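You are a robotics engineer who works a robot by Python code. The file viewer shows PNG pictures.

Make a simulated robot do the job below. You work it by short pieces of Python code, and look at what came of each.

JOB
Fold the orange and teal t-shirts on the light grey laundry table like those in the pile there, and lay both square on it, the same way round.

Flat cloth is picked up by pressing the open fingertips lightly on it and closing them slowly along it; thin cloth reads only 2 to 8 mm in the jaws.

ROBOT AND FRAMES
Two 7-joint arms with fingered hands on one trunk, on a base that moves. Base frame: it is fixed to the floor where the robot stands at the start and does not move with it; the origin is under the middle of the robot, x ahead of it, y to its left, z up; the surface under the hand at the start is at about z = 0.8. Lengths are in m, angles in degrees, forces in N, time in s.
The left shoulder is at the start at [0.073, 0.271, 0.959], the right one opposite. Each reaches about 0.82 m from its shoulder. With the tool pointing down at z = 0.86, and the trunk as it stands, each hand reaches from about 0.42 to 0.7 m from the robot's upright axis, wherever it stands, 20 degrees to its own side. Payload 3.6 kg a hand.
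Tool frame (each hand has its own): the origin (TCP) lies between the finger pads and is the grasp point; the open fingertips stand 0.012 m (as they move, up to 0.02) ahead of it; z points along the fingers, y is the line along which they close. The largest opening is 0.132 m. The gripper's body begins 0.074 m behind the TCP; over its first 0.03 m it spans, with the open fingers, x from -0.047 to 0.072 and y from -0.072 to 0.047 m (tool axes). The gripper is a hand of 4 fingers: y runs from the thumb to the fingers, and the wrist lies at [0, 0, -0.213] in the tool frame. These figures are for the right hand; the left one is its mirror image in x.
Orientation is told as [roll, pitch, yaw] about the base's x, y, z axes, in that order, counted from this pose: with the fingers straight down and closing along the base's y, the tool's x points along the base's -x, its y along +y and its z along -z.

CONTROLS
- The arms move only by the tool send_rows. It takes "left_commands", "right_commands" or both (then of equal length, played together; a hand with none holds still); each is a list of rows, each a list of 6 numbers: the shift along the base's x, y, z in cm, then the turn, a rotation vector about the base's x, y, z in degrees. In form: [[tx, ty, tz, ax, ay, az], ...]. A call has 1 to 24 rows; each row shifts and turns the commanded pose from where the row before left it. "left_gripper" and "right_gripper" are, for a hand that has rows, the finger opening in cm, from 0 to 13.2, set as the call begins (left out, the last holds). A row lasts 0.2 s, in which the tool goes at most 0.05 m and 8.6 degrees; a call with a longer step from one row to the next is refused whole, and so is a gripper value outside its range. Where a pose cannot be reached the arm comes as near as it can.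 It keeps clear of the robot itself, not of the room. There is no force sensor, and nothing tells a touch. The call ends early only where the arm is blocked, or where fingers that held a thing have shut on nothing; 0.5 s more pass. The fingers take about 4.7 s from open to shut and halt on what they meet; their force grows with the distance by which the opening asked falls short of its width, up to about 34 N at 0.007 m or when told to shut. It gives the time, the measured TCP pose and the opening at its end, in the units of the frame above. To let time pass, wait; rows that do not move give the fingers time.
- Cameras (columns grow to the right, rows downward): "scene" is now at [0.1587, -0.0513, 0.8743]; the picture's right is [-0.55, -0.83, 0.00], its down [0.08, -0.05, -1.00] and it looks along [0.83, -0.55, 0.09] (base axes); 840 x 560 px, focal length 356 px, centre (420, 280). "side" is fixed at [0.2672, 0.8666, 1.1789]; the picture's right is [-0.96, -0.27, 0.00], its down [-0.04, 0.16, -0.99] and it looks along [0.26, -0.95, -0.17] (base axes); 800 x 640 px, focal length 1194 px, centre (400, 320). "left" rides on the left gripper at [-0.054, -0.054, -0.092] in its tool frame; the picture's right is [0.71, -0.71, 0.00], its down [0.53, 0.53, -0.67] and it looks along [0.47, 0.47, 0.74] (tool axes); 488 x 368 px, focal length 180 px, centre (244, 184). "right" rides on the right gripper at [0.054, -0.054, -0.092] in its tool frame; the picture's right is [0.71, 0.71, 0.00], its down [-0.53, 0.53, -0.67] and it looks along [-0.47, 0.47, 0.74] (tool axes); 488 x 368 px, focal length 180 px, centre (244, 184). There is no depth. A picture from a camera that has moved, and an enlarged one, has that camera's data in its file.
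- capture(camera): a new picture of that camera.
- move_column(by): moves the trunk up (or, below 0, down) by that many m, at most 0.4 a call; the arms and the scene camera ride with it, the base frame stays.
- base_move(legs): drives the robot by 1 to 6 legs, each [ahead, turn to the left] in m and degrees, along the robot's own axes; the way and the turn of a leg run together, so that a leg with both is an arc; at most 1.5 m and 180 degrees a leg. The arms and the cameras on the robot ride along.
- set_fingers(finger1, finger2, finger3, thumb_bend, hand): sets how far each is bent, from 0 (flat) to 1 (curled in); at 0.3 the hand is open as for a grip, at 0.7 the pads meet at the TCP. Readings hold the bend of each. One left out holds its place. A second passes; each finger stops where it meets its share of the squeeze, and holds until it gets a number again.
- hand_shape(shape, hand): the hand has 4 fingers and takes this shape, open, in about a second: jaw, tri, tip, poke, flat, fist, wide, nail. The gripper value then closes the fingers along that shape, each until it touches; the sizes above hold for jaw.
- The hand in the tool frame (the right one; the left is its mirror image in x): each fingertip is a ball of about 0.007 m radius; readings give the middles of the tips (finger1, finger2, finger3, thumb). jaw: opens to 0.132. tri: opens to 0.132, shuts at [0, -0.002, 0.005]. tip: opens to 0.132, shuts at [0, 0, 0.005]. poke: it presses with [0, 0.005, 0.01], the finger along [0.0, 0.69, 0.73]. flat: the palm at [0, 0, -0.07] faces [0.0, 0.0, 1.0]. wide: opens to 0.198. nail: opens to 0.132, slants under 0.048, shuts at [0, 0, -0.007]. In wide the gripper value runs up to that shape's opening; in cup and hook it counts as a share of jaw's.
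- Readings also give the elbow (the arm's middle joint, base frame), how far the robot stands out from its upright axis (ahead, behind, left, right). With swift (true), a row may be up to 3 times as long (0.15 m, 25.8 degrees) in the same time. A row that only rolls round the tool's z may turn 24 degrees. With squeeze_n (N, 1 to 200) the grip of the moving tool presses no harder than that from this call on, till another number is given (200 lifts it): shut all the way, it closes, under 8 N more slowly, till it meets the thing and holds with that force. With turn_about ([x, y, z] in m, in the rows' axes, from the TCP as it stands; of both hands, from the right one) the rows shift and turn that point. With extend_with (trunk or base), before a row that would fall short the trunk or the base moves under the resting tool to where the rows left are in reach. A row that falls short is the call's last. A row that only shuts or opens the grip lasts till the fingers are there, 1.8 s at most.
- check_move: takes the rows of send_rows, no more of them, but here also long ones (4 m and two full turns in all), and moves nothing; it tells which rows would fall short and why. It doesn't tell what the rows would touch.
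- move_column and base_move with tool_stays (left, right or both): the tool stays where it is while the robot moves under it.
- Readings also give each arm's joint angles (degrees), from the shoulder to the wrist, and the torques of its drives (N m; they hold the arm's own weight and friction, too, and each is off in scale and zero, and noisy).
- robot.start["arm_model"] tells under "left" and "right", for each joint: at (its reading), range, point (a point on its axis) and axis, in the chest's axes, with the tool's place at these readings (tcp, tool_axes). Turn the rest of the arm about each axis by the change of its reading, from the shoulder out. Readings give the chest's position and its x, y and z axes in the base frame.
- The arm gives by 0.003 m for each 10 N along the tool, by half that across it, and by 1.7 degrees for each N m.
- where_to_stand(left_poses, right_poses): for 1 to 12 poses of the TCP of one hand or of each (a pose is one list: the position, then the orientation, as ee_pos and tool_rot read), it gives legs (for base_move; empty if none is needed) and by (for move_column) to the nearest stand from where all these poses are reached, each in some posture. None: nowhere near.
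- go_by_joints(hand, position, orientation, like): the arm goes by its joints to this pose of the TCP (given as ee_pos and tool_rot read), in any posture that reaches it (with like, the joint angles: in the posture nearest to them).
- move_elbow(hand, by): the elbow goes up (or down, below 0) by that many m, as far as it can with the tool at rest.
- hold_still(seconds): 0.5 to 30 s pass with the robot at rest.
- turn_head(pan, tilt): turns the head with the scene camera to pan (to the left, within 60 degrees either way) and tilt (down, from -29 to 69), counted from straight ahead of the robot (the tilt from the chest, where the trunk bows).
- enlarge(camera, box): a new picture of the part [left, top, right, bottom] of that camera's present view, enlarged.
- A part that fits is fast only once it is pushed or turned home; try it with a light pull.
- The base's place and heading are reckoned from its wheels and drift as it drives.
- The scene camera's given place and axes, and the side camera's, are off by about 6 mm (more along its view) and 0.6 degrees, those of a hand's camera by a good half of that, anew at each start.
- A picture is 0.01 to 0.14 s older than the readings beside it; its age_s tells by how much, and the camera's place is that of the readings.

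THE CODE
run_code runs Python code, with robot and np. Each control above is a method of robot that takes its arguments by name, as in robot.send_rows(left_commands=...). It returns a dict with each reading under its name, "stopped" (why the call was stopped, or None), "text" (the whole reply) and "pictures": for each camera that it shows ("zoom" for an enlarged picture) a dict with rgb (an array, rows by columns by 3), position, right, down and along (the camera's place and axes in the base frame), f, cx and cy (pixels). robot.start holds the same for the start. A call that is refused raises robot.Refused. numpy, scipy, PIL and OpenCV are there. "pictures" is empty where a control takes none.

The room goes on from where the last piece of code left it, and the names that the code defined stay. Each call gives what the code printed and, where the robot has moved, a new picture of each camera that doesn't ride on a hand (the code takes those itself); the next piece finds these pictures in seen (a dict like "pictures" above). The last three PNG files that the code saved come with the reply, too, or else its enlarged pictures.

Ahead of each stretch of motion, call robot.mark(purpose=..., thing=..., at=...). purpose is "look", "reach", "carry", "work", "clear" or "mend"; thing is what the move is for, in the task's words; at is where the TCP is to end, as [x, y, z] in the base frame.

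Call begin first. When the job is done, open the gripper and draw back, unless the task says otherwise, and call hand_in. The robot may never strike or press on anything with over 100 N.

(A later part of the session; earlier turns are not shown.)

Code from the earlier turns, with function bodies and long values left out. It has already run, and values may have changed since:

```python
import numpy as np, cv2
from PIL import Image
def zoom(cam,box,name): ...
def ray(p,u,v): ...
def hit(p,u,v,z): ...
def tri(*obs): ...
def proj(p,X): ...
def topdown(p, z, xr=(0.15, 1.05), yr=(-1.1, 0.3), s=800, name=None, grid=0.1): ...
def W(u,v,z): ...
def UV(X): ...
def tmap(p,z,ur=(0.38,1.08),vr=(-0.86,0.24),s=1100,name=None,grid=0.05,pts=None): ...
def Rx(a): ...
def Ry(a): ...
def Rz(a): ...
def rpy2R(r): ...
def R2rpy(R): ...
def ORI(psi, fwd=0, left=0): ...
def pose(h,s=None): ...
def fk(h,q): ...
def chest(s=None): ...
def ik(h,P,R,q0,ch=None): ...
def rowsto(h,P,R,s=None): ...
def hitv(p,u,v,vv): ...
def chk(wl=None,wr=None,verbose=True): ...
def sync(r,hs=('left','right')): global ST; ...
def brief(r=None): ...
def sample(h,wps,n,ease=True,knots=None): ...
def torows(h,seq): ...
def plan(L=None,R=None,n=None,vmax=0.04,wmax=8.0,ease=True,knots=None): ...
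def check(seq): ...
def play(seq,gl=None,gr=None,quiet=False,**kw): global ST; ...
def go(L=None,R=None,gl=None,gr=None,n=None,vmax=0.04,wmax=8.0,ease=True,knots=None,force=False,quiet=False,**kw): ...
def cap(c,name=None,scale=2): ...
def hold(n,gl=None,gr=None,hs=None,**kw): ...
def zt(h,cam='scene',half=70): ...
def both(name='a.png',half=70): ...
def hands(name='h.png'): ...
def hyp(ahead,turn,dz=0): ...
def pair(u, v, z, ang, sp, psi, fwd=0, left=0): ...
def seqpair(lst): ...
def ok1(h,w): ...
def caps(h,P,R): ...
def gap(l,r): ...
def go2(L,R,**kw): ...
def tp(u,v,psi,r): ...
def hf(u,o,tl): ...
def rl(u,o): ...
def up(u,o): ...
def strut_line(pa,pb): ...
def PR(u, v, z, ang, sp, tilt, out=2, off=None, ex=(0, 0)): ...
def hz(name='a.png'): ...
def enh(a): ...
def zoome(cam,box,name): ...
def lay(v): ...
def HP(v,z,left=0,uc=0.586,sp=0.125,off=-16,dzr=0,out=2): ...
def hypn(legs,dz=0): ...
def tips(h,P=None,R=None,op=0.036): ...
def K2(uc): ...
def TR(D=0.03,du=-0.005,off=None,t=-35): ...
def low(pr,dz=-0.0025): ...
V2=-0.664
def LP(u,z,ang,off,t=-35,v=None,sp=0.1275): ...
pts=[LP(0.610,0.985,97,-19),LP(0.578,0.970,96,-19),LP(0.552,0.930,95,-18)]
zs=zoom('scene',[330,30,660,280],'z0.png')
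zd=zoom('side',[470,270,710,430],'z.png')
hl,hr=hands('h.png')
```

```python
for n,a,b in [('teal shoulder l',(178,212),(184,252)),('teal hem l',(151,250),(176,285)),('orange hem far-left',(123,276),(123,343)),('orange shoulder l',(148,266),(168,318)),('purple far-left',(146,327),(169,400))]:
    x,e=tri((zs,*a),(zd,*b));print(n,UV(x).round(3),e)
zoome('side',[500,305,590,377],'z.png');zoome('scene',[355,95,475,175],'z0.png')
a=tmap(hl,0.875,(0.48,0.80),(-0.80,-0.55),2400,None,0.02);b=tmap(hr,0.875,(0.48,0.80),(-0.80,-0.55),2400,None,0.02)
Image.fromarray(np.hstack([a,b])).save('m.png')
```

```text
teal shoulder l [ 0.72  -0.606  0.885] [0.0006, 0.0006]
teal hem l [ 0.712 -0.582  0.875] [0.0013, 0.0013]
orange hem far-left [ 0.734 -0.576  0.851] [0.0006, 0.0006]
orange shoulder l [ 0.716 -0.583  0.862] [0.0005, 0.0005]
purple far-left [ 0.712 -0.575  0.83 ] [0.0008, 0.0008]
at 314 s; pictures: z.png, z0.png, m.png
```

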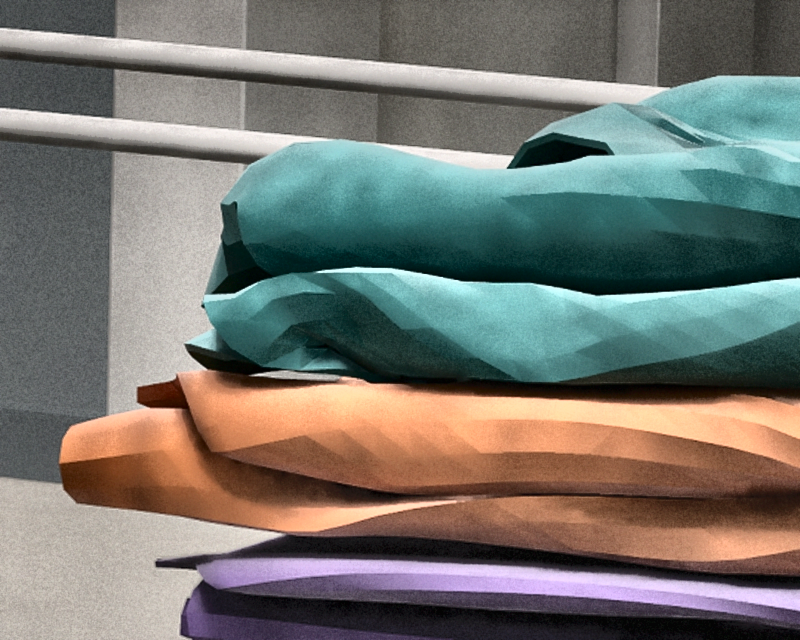

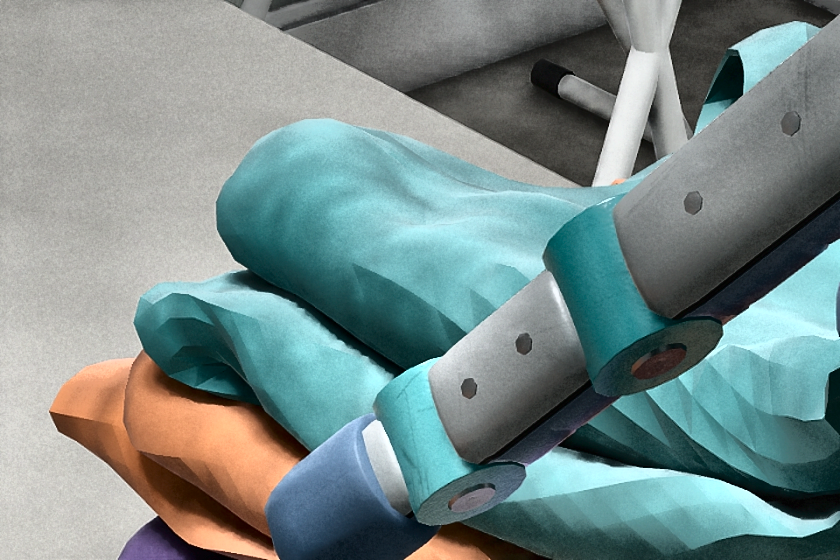

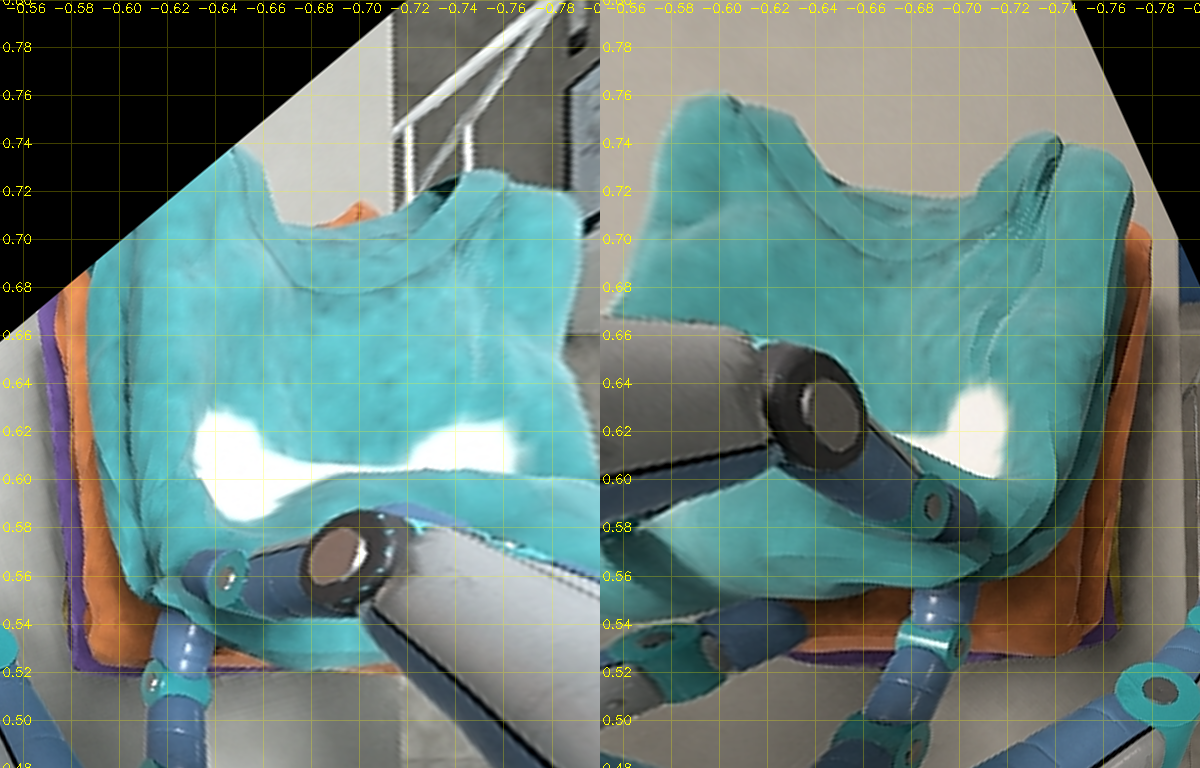

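```python
V2=-0.665
pts=[LP(0.541,0.897,94.5,-18),LP(0.536,0.884,94,-18)]
go2(*seqpair(pts),n=6)
ps=cap('scene');zs=zoom('scene',[345,70,630,280],'z0.png');zd=zoom('side',[490,280,710,420],'z.png');hl,hr=hands('h.png')
```

```text
hand gap 0.01
t 315.8 stopped None chest [ 0.236 -0.277  1.211]
  left [ 0.532  -0.6026  0.8831] err mm [ 0.4 -1.2 -0.9] rpy [-35.7, 1.7, 61.3] w 0.0 q [86.3, -4.1, -95.0, 74.1, -125.8, 87.7, 127.9] tau [12.89, 2.35, 4.06, -0.1, -0.31, 0.19, 0.02]
  right [ 0.5401 -0.729   0.885 ] err mm [-0.4 -0.4  1. ] rpy [-34.5, -1.8, 61.0] w 0.0087 q [62.3, 52.3, -79.5, 105.6, 43.8, -50.2, -122.0] tau [12.55, 3.71, 5.98, 1.47, -0.27, 0.23, -0.08]
at 319 s; pictures: scene, side, z0.png, z.png, h.png
```

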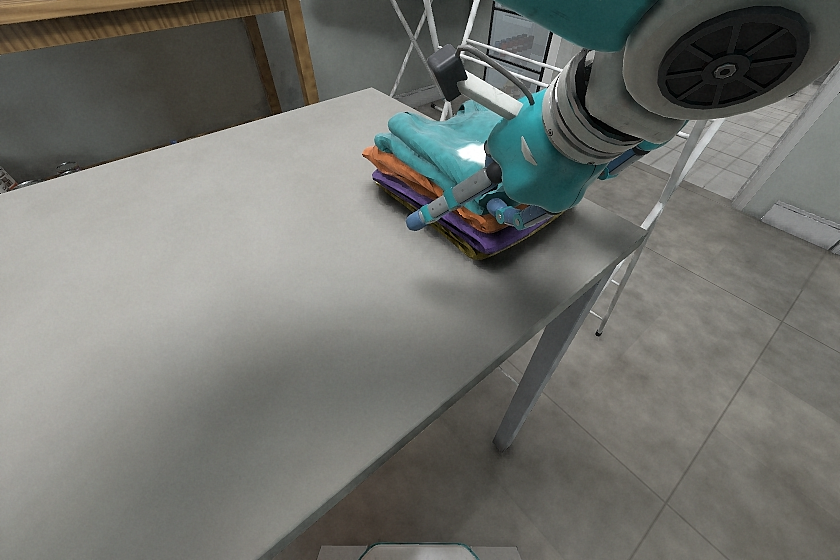

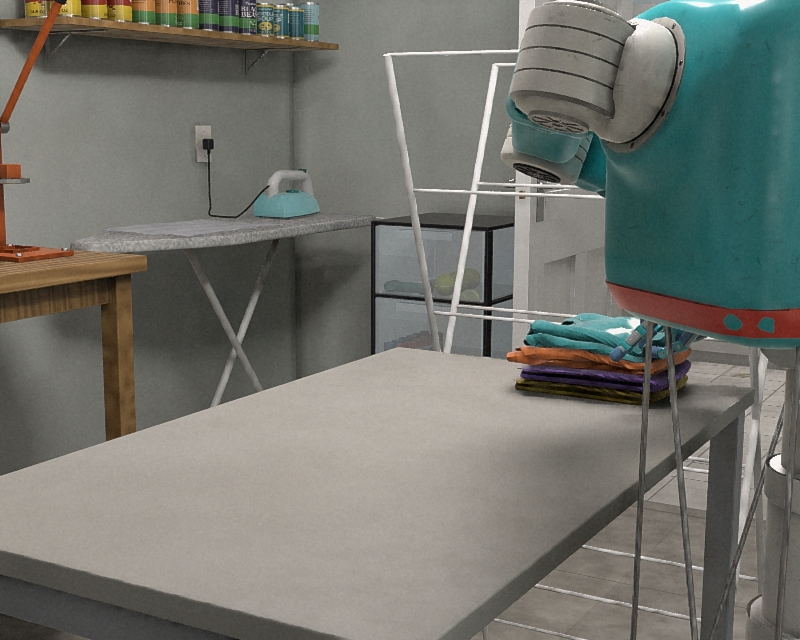

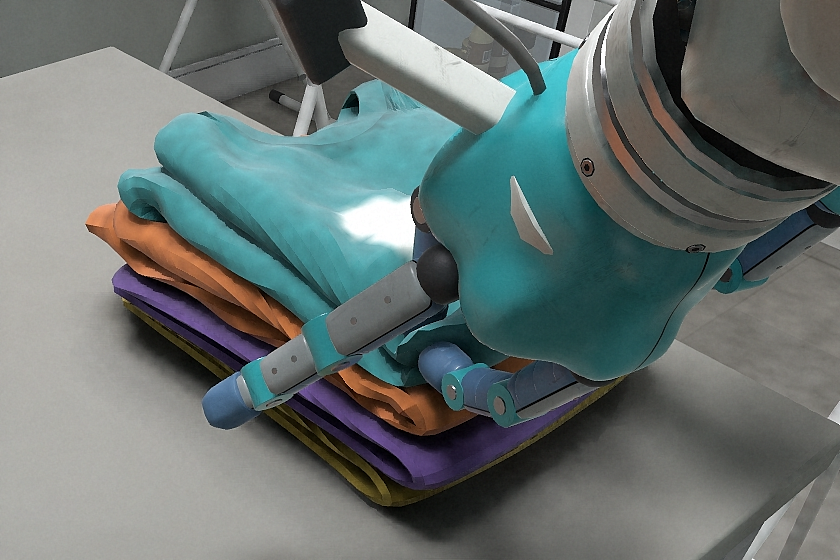

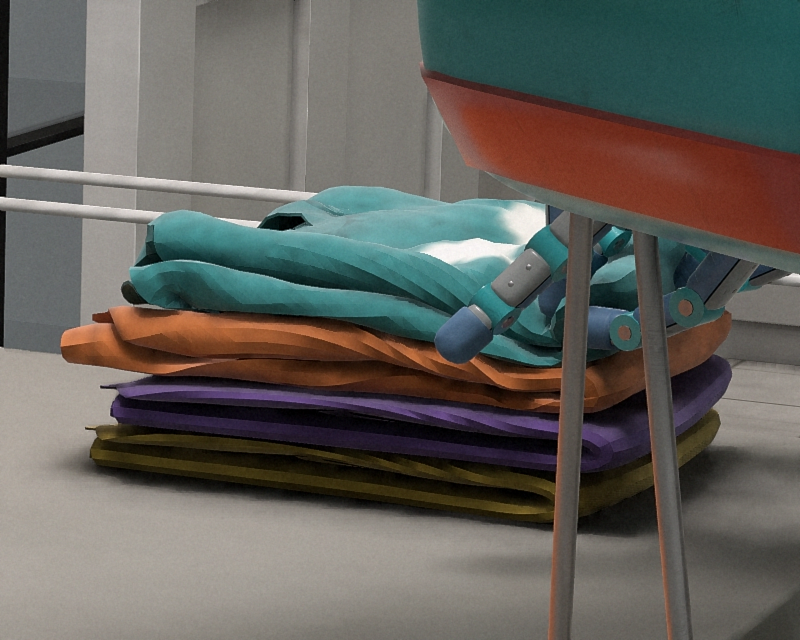

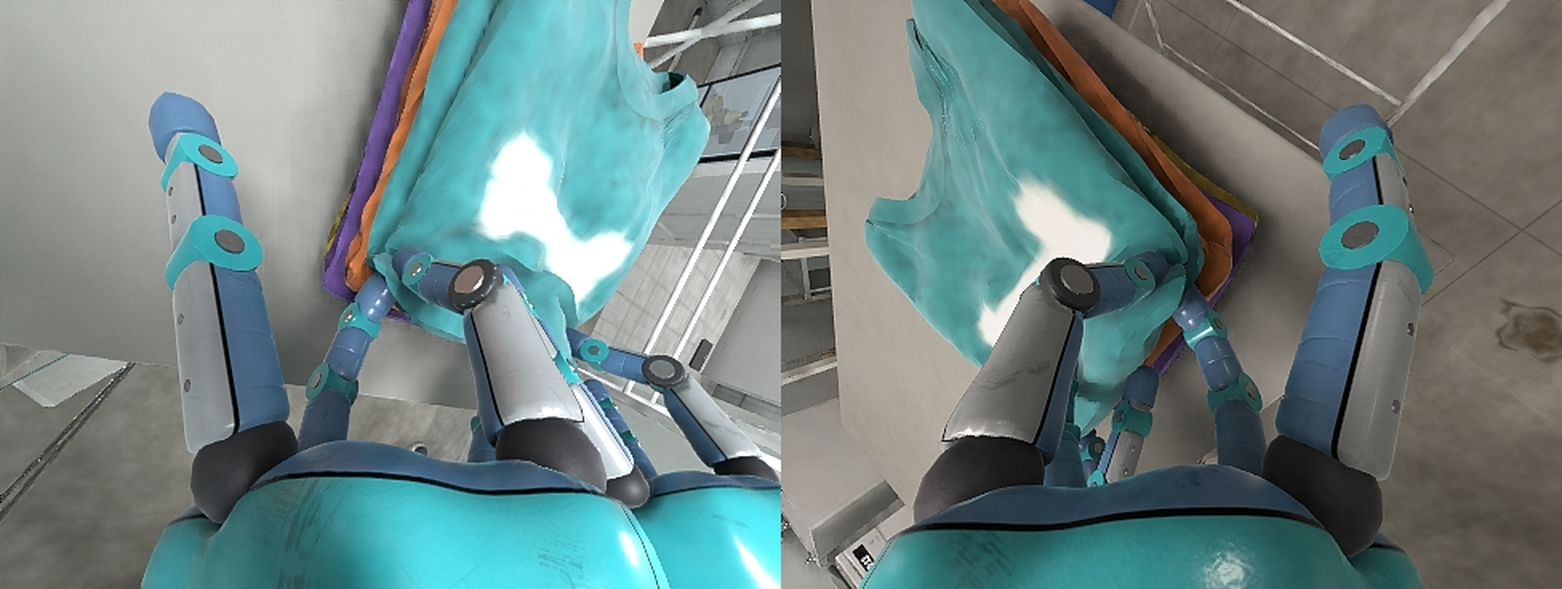

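```python
pts=[LP(0.510,0.891,93,-17,t=-28,sp=0.129),LP(0.482,0.896,92,-16,t=-24,sp=0.131),LP(0.470,0.93,91,-16,t=-18,sp=0.135)]
robot.mark(purpose="clear",thing="folded teal t-shirt on the pile",at=[float(x) for x in pts[-1][1][0]])
go2(*seqpair([LP(0.532,0.888,94,-18,t=-33,sp=0.128)]),gl=2.8,gr=2.8,n=6,ease=False,quiet=True)
hands('h0.png')
go2(*seqpair(pts),n=10)
ps=cap('scene');zd=zoom('side',[490,280,710,420],'z.png');hl,hr=hands('h.png')
```

```text
hand gap 0.01
hand gap 0.01
t 326.4 stopped None chest [ 0.236 -0.277  1.211]
  left [ 0.4691 -0.5979  0.9299] err mm [ 0.3 -0.3 -0.1] rpy [-18.7, 1.9, 59.9] w 0.0297 q [87.8, -1.7, -82.5, 79.2, -113.6, 89.1, 122.7] tau [13.61, 3.1, 4.72, -0.12, -0.23, 0.18, -0.02]
  right [ 0.471  -0.7326  0.9315] err mm [-0.2 -0.1  1.5] rpy [-17.5, -2.1, 59.8] w 0.0302 q [71.3, 61.3, -80.1, 112.4, 70.7, -62.1, -132.1] tau [12.55, 4.55, 6.09, 0.65, -0.09, 0.07, -0.08]
at 326 s; pictures: scene, side, h0.png, z.png, h.png
```

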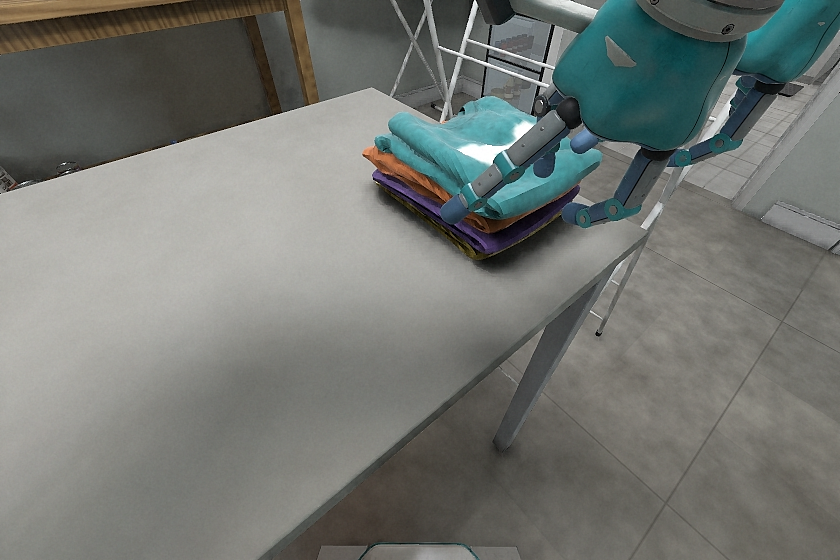

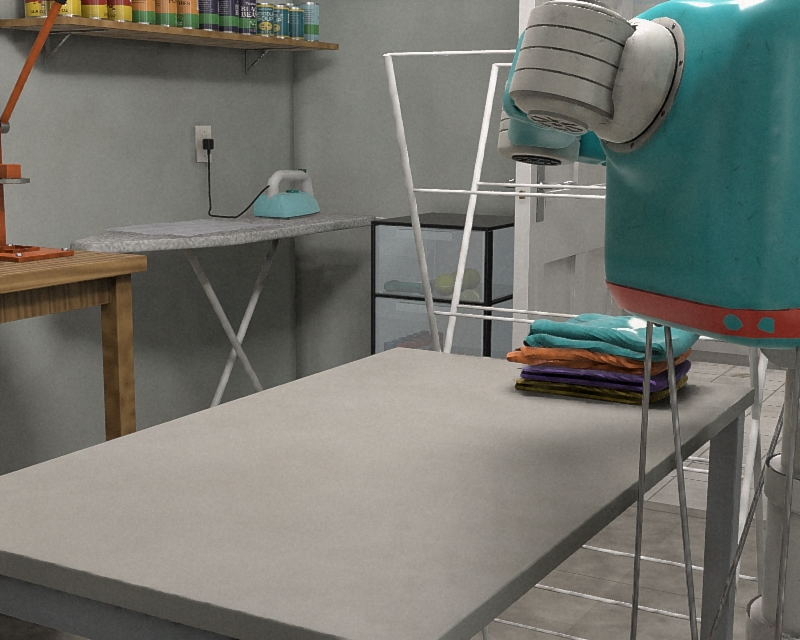

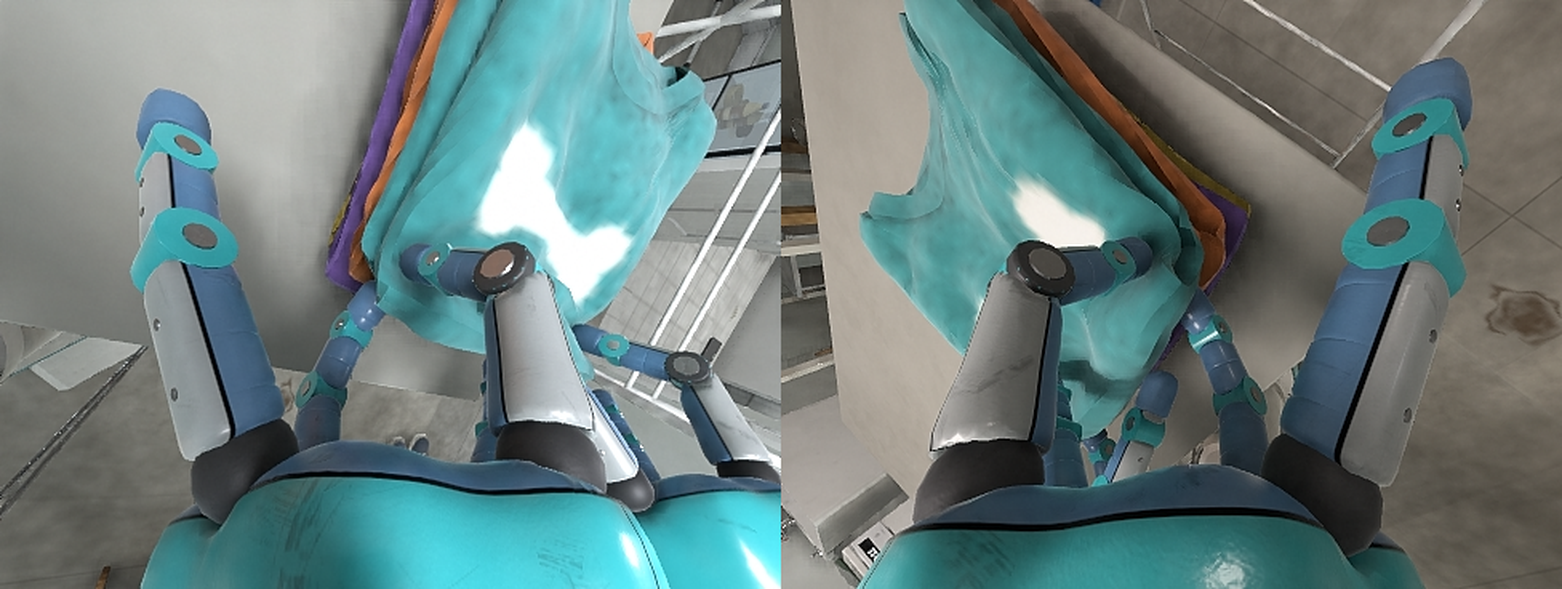

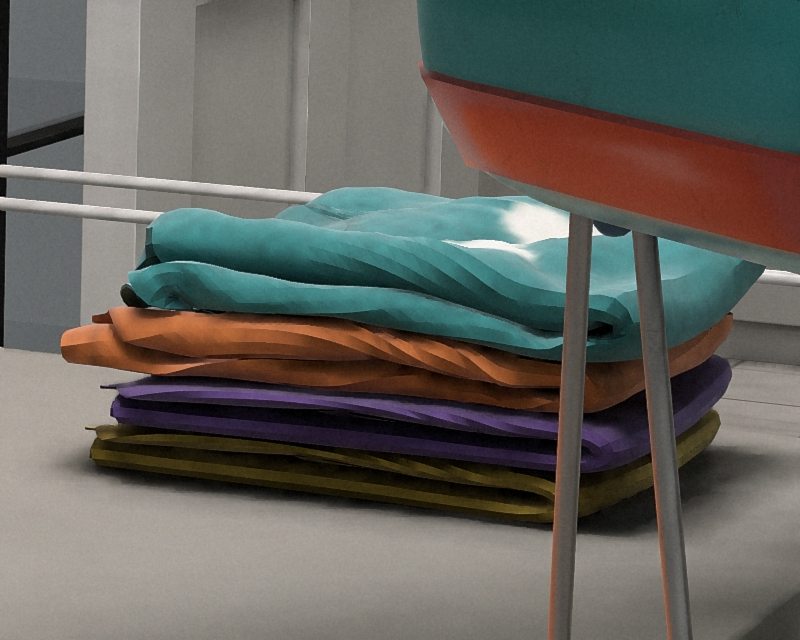

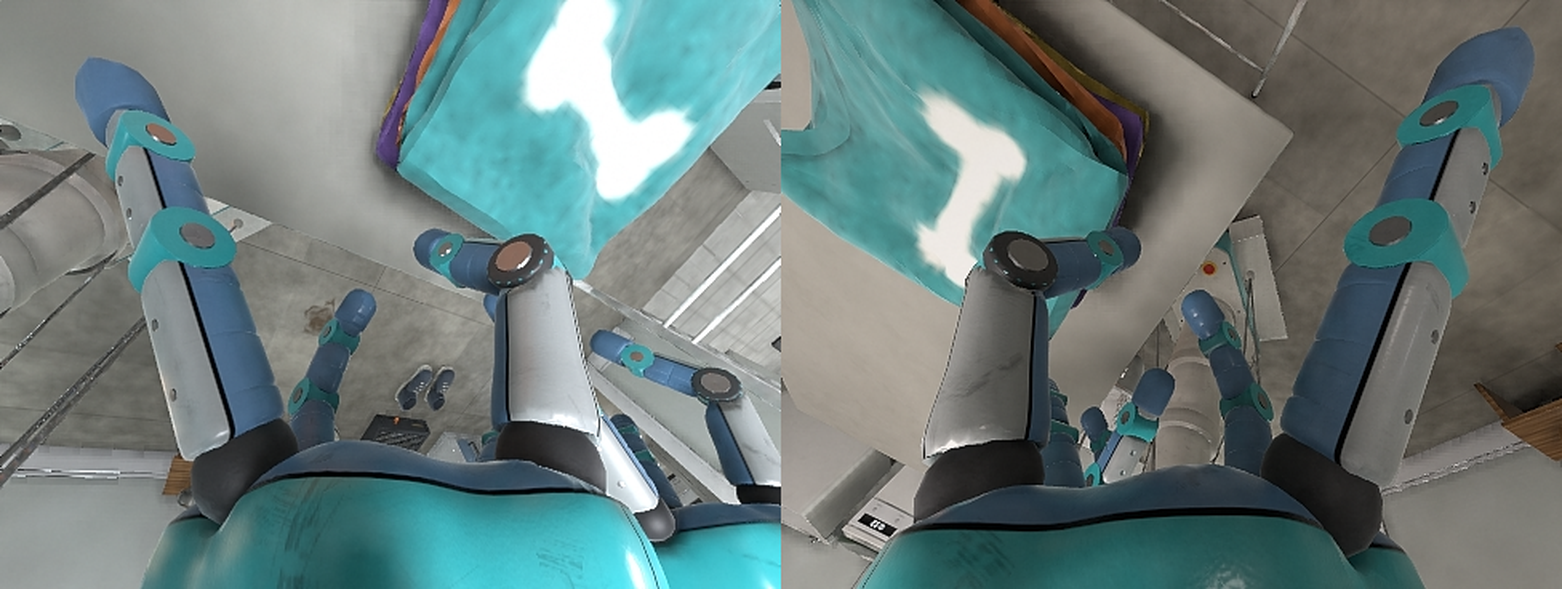

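```python
Lw=[(W(0.49,-0.52,1.0),ORI(68,8)),(W(0.60,-0.33,1.04),ORI(45))]
Rw=[(W(0.445,-0.745,1.0),ORI(68,8)),(W(0.36,-0.76,1.05),ORI(45))]
robot.mark(purpose="clear",thing="pile of t-shirts",at=[float(x) for x in Rw[-1][0]])
go2(Lw,Rw,gl=9,gr=9,knots=[1,2.4],n=13)
ps=cap('scene');zs=zoom('scene',[345,80,630,275],'z0.png');zd=zoom('side',[490,285,715,420],'z.png');hl,hr=hands('h.png')
```

```text
hand gap 0.018
t 329.6 stopped None chest [ 0.236 -0.277  1.212]
  left [ 0.6002 -0.3313  1.0396] err mm [ 0.2 -1.3 -0.4] rpy [-0.1, 0.0, 30.1] w 0.0889 q [74.7, 57.8, -60.4, 132.4, -86.2, 94.9, 82.9] tau [12.39, 3.22, 4.2, -0.82, -0.02, 0.1, 0.1]
  right [ 0.36   -0.7609  1.0514] err mm [-0.  -0.9  1.4] rpy [-0.1, 0.0, 30.0] w 0.089 q [82.7, 78.1, -75.1, 118.3, 99.5, -84.3, -115.9] tau [10.83, 2.75, 5.78, -0.87, 0.03, -0.08, -0.07]
at 330 s; pictures: scene, side, z0.png, z.png, h.png
```

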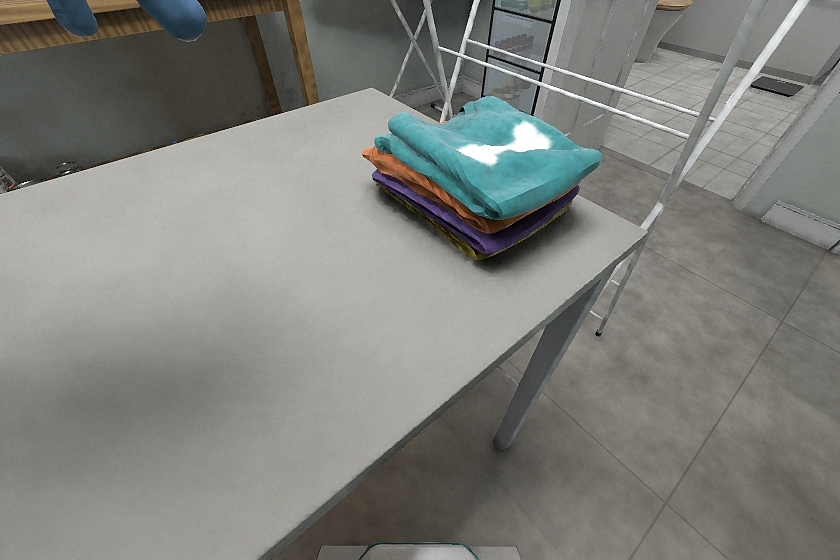

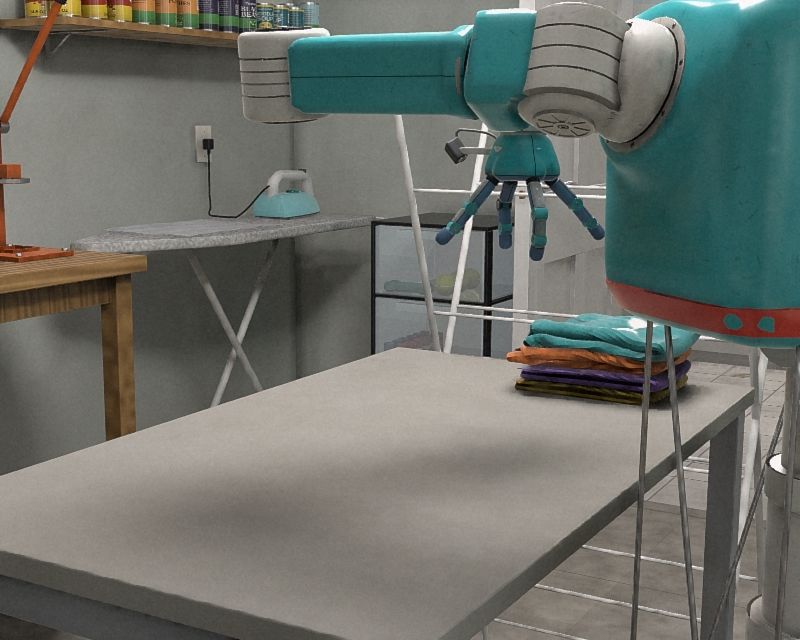

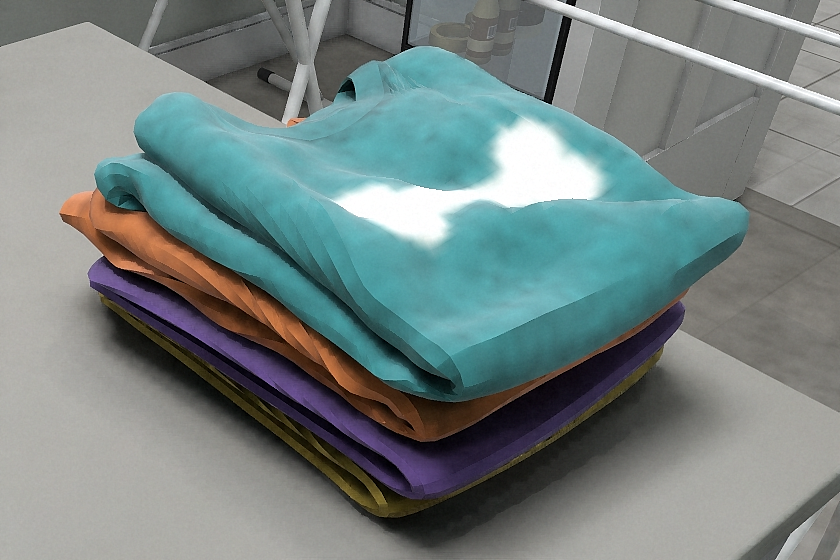

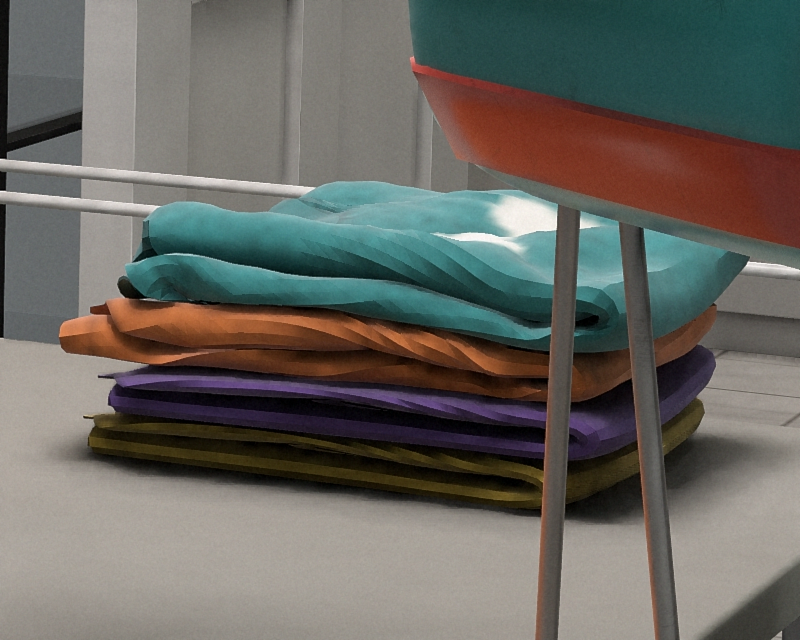

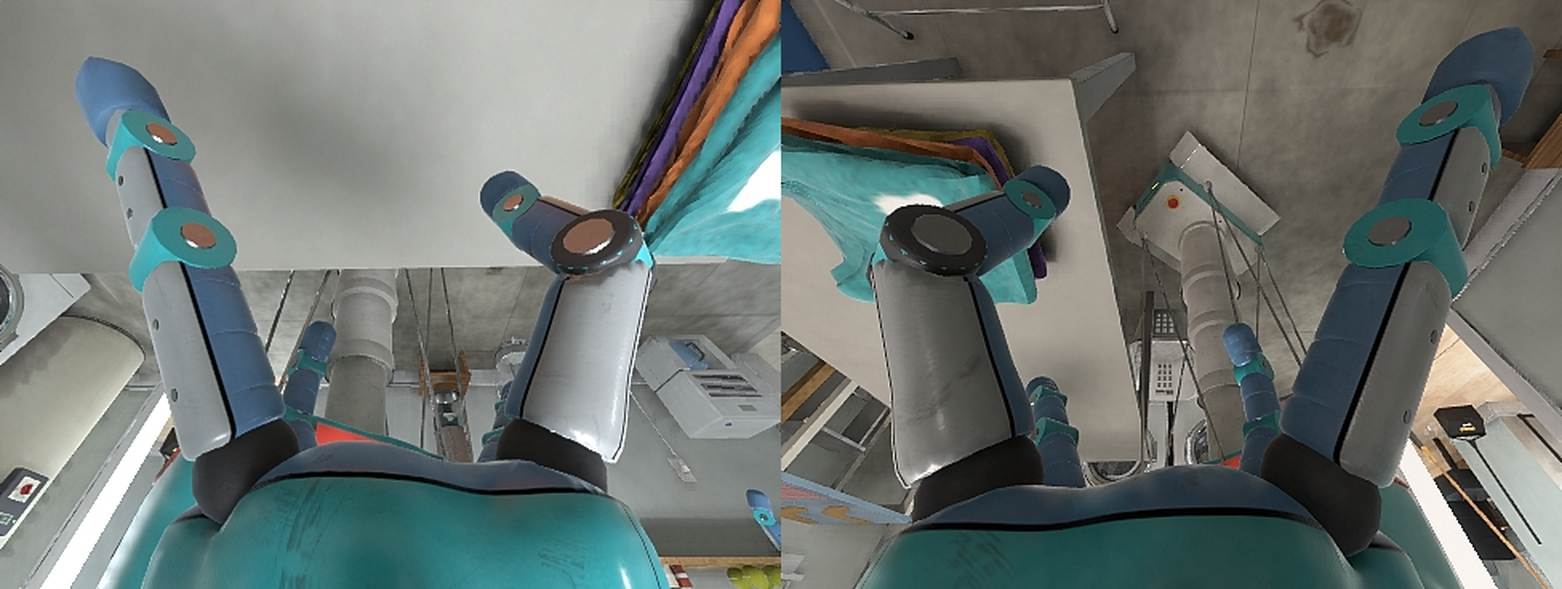

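```python
for n,a,b in [('teal near-left',(462,385),(607,322)),('teal near-right',(746,228),(747,256)),('teal shoulder l',(137,128),(146,225)),('teal hem l',(96,175),(127,270)),('teal shoulder r',(425,47),(350,182)),('orange near-left',(422,432),(582,392)),('orange near-right',(689,290),(716,310)),('orange hem far-left',(61,213),(60,335)),('purple nl',(416,490),(595,447)),('purple nr',(684,310),(714,355)),('purple far-left',(89,278),(109,392)),('olive nl',(388,510),(545,500)),('olive nr',(662,352),(703,410)),('print l',(432,244),(518,250))]:
    x,e=tri((zs,*a),(zd,*b));print(n,UV(x).round(3),e)
a=tmap(zs,0.89,(0.47,0.78),(-0.80,-0.54),2400,None,0.02);b=tmap(hr,0.89,(0.47,0.78),(-0.80,-0.54),2400,None,0.02)
Image.fromarray(np.hstack([a,b])).save('m.png')
zoom('right',[0,40,200,200],'z.png');
```

```text
teal near-left [ 0.522 -0.6    0.873] [0.0004, 0.0004]
teal near-right [ 0.518 -0.756  0.875] [0.0024, 0.0024]
teal shoulder l [ 0.708 -0.602  0.892] [0.0013, 0.0013]
teal hem l [ 0.707 -0.579  0.878] [0.0003, 0.0003]
teal shoulder r [ 0.681 -0.742  0.895] [0.0025, 0.0025]
orange near-left [ 0.531 -0.598  0.847] [0.0019, 0.0019]
orange near-right [ 0.521 -0.734  0.856] [0.001, 0.001]
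orange hem far-left [ 0.733 -0.576  0.851] [0.0001, 0.0001]
purple nl [ 0.524 -0.591  0.828] [0.0022, 0.0022]
purple nr [ 0.529 -0.755  0.833] [0.0021, 0.0021]
purple far-left [ 0.711 -0.573  0.831] [0.0001, 0.0001]
olive nl [ 0.542 -0.597  0.804] [0.0002, 0.0002]
olive nr [ 0.532 -0.756  0.81 ] [0.0016, 0.0016]
print l [ 0.567 -0.629  0.892] [0.0007, 0.0007]
at 330 s; pictures: m.png, z.png
```

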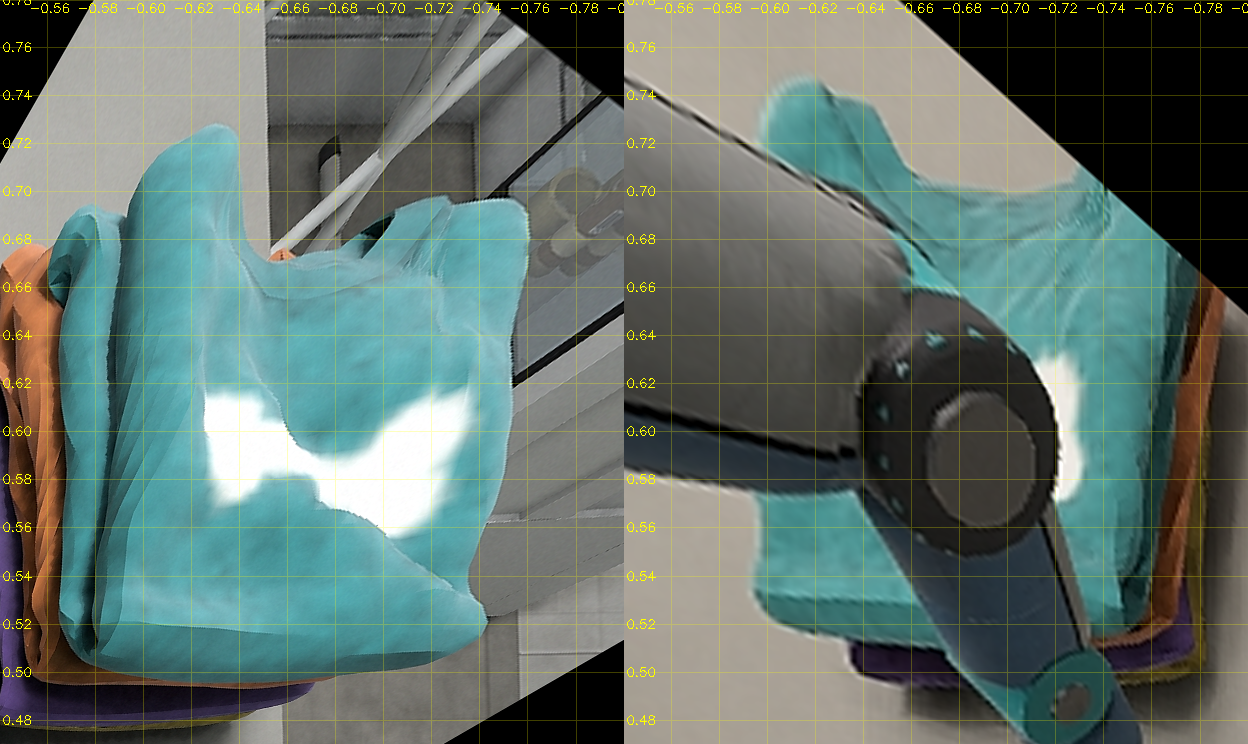

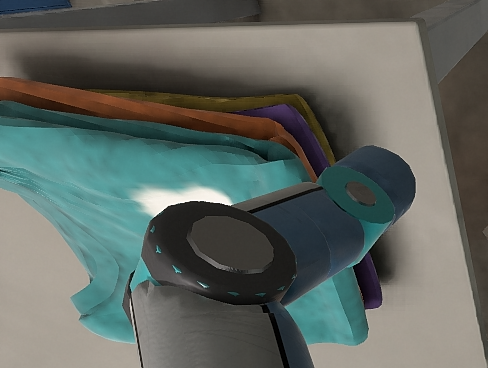

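Request:
hand_in()

```text
Handed in.
```

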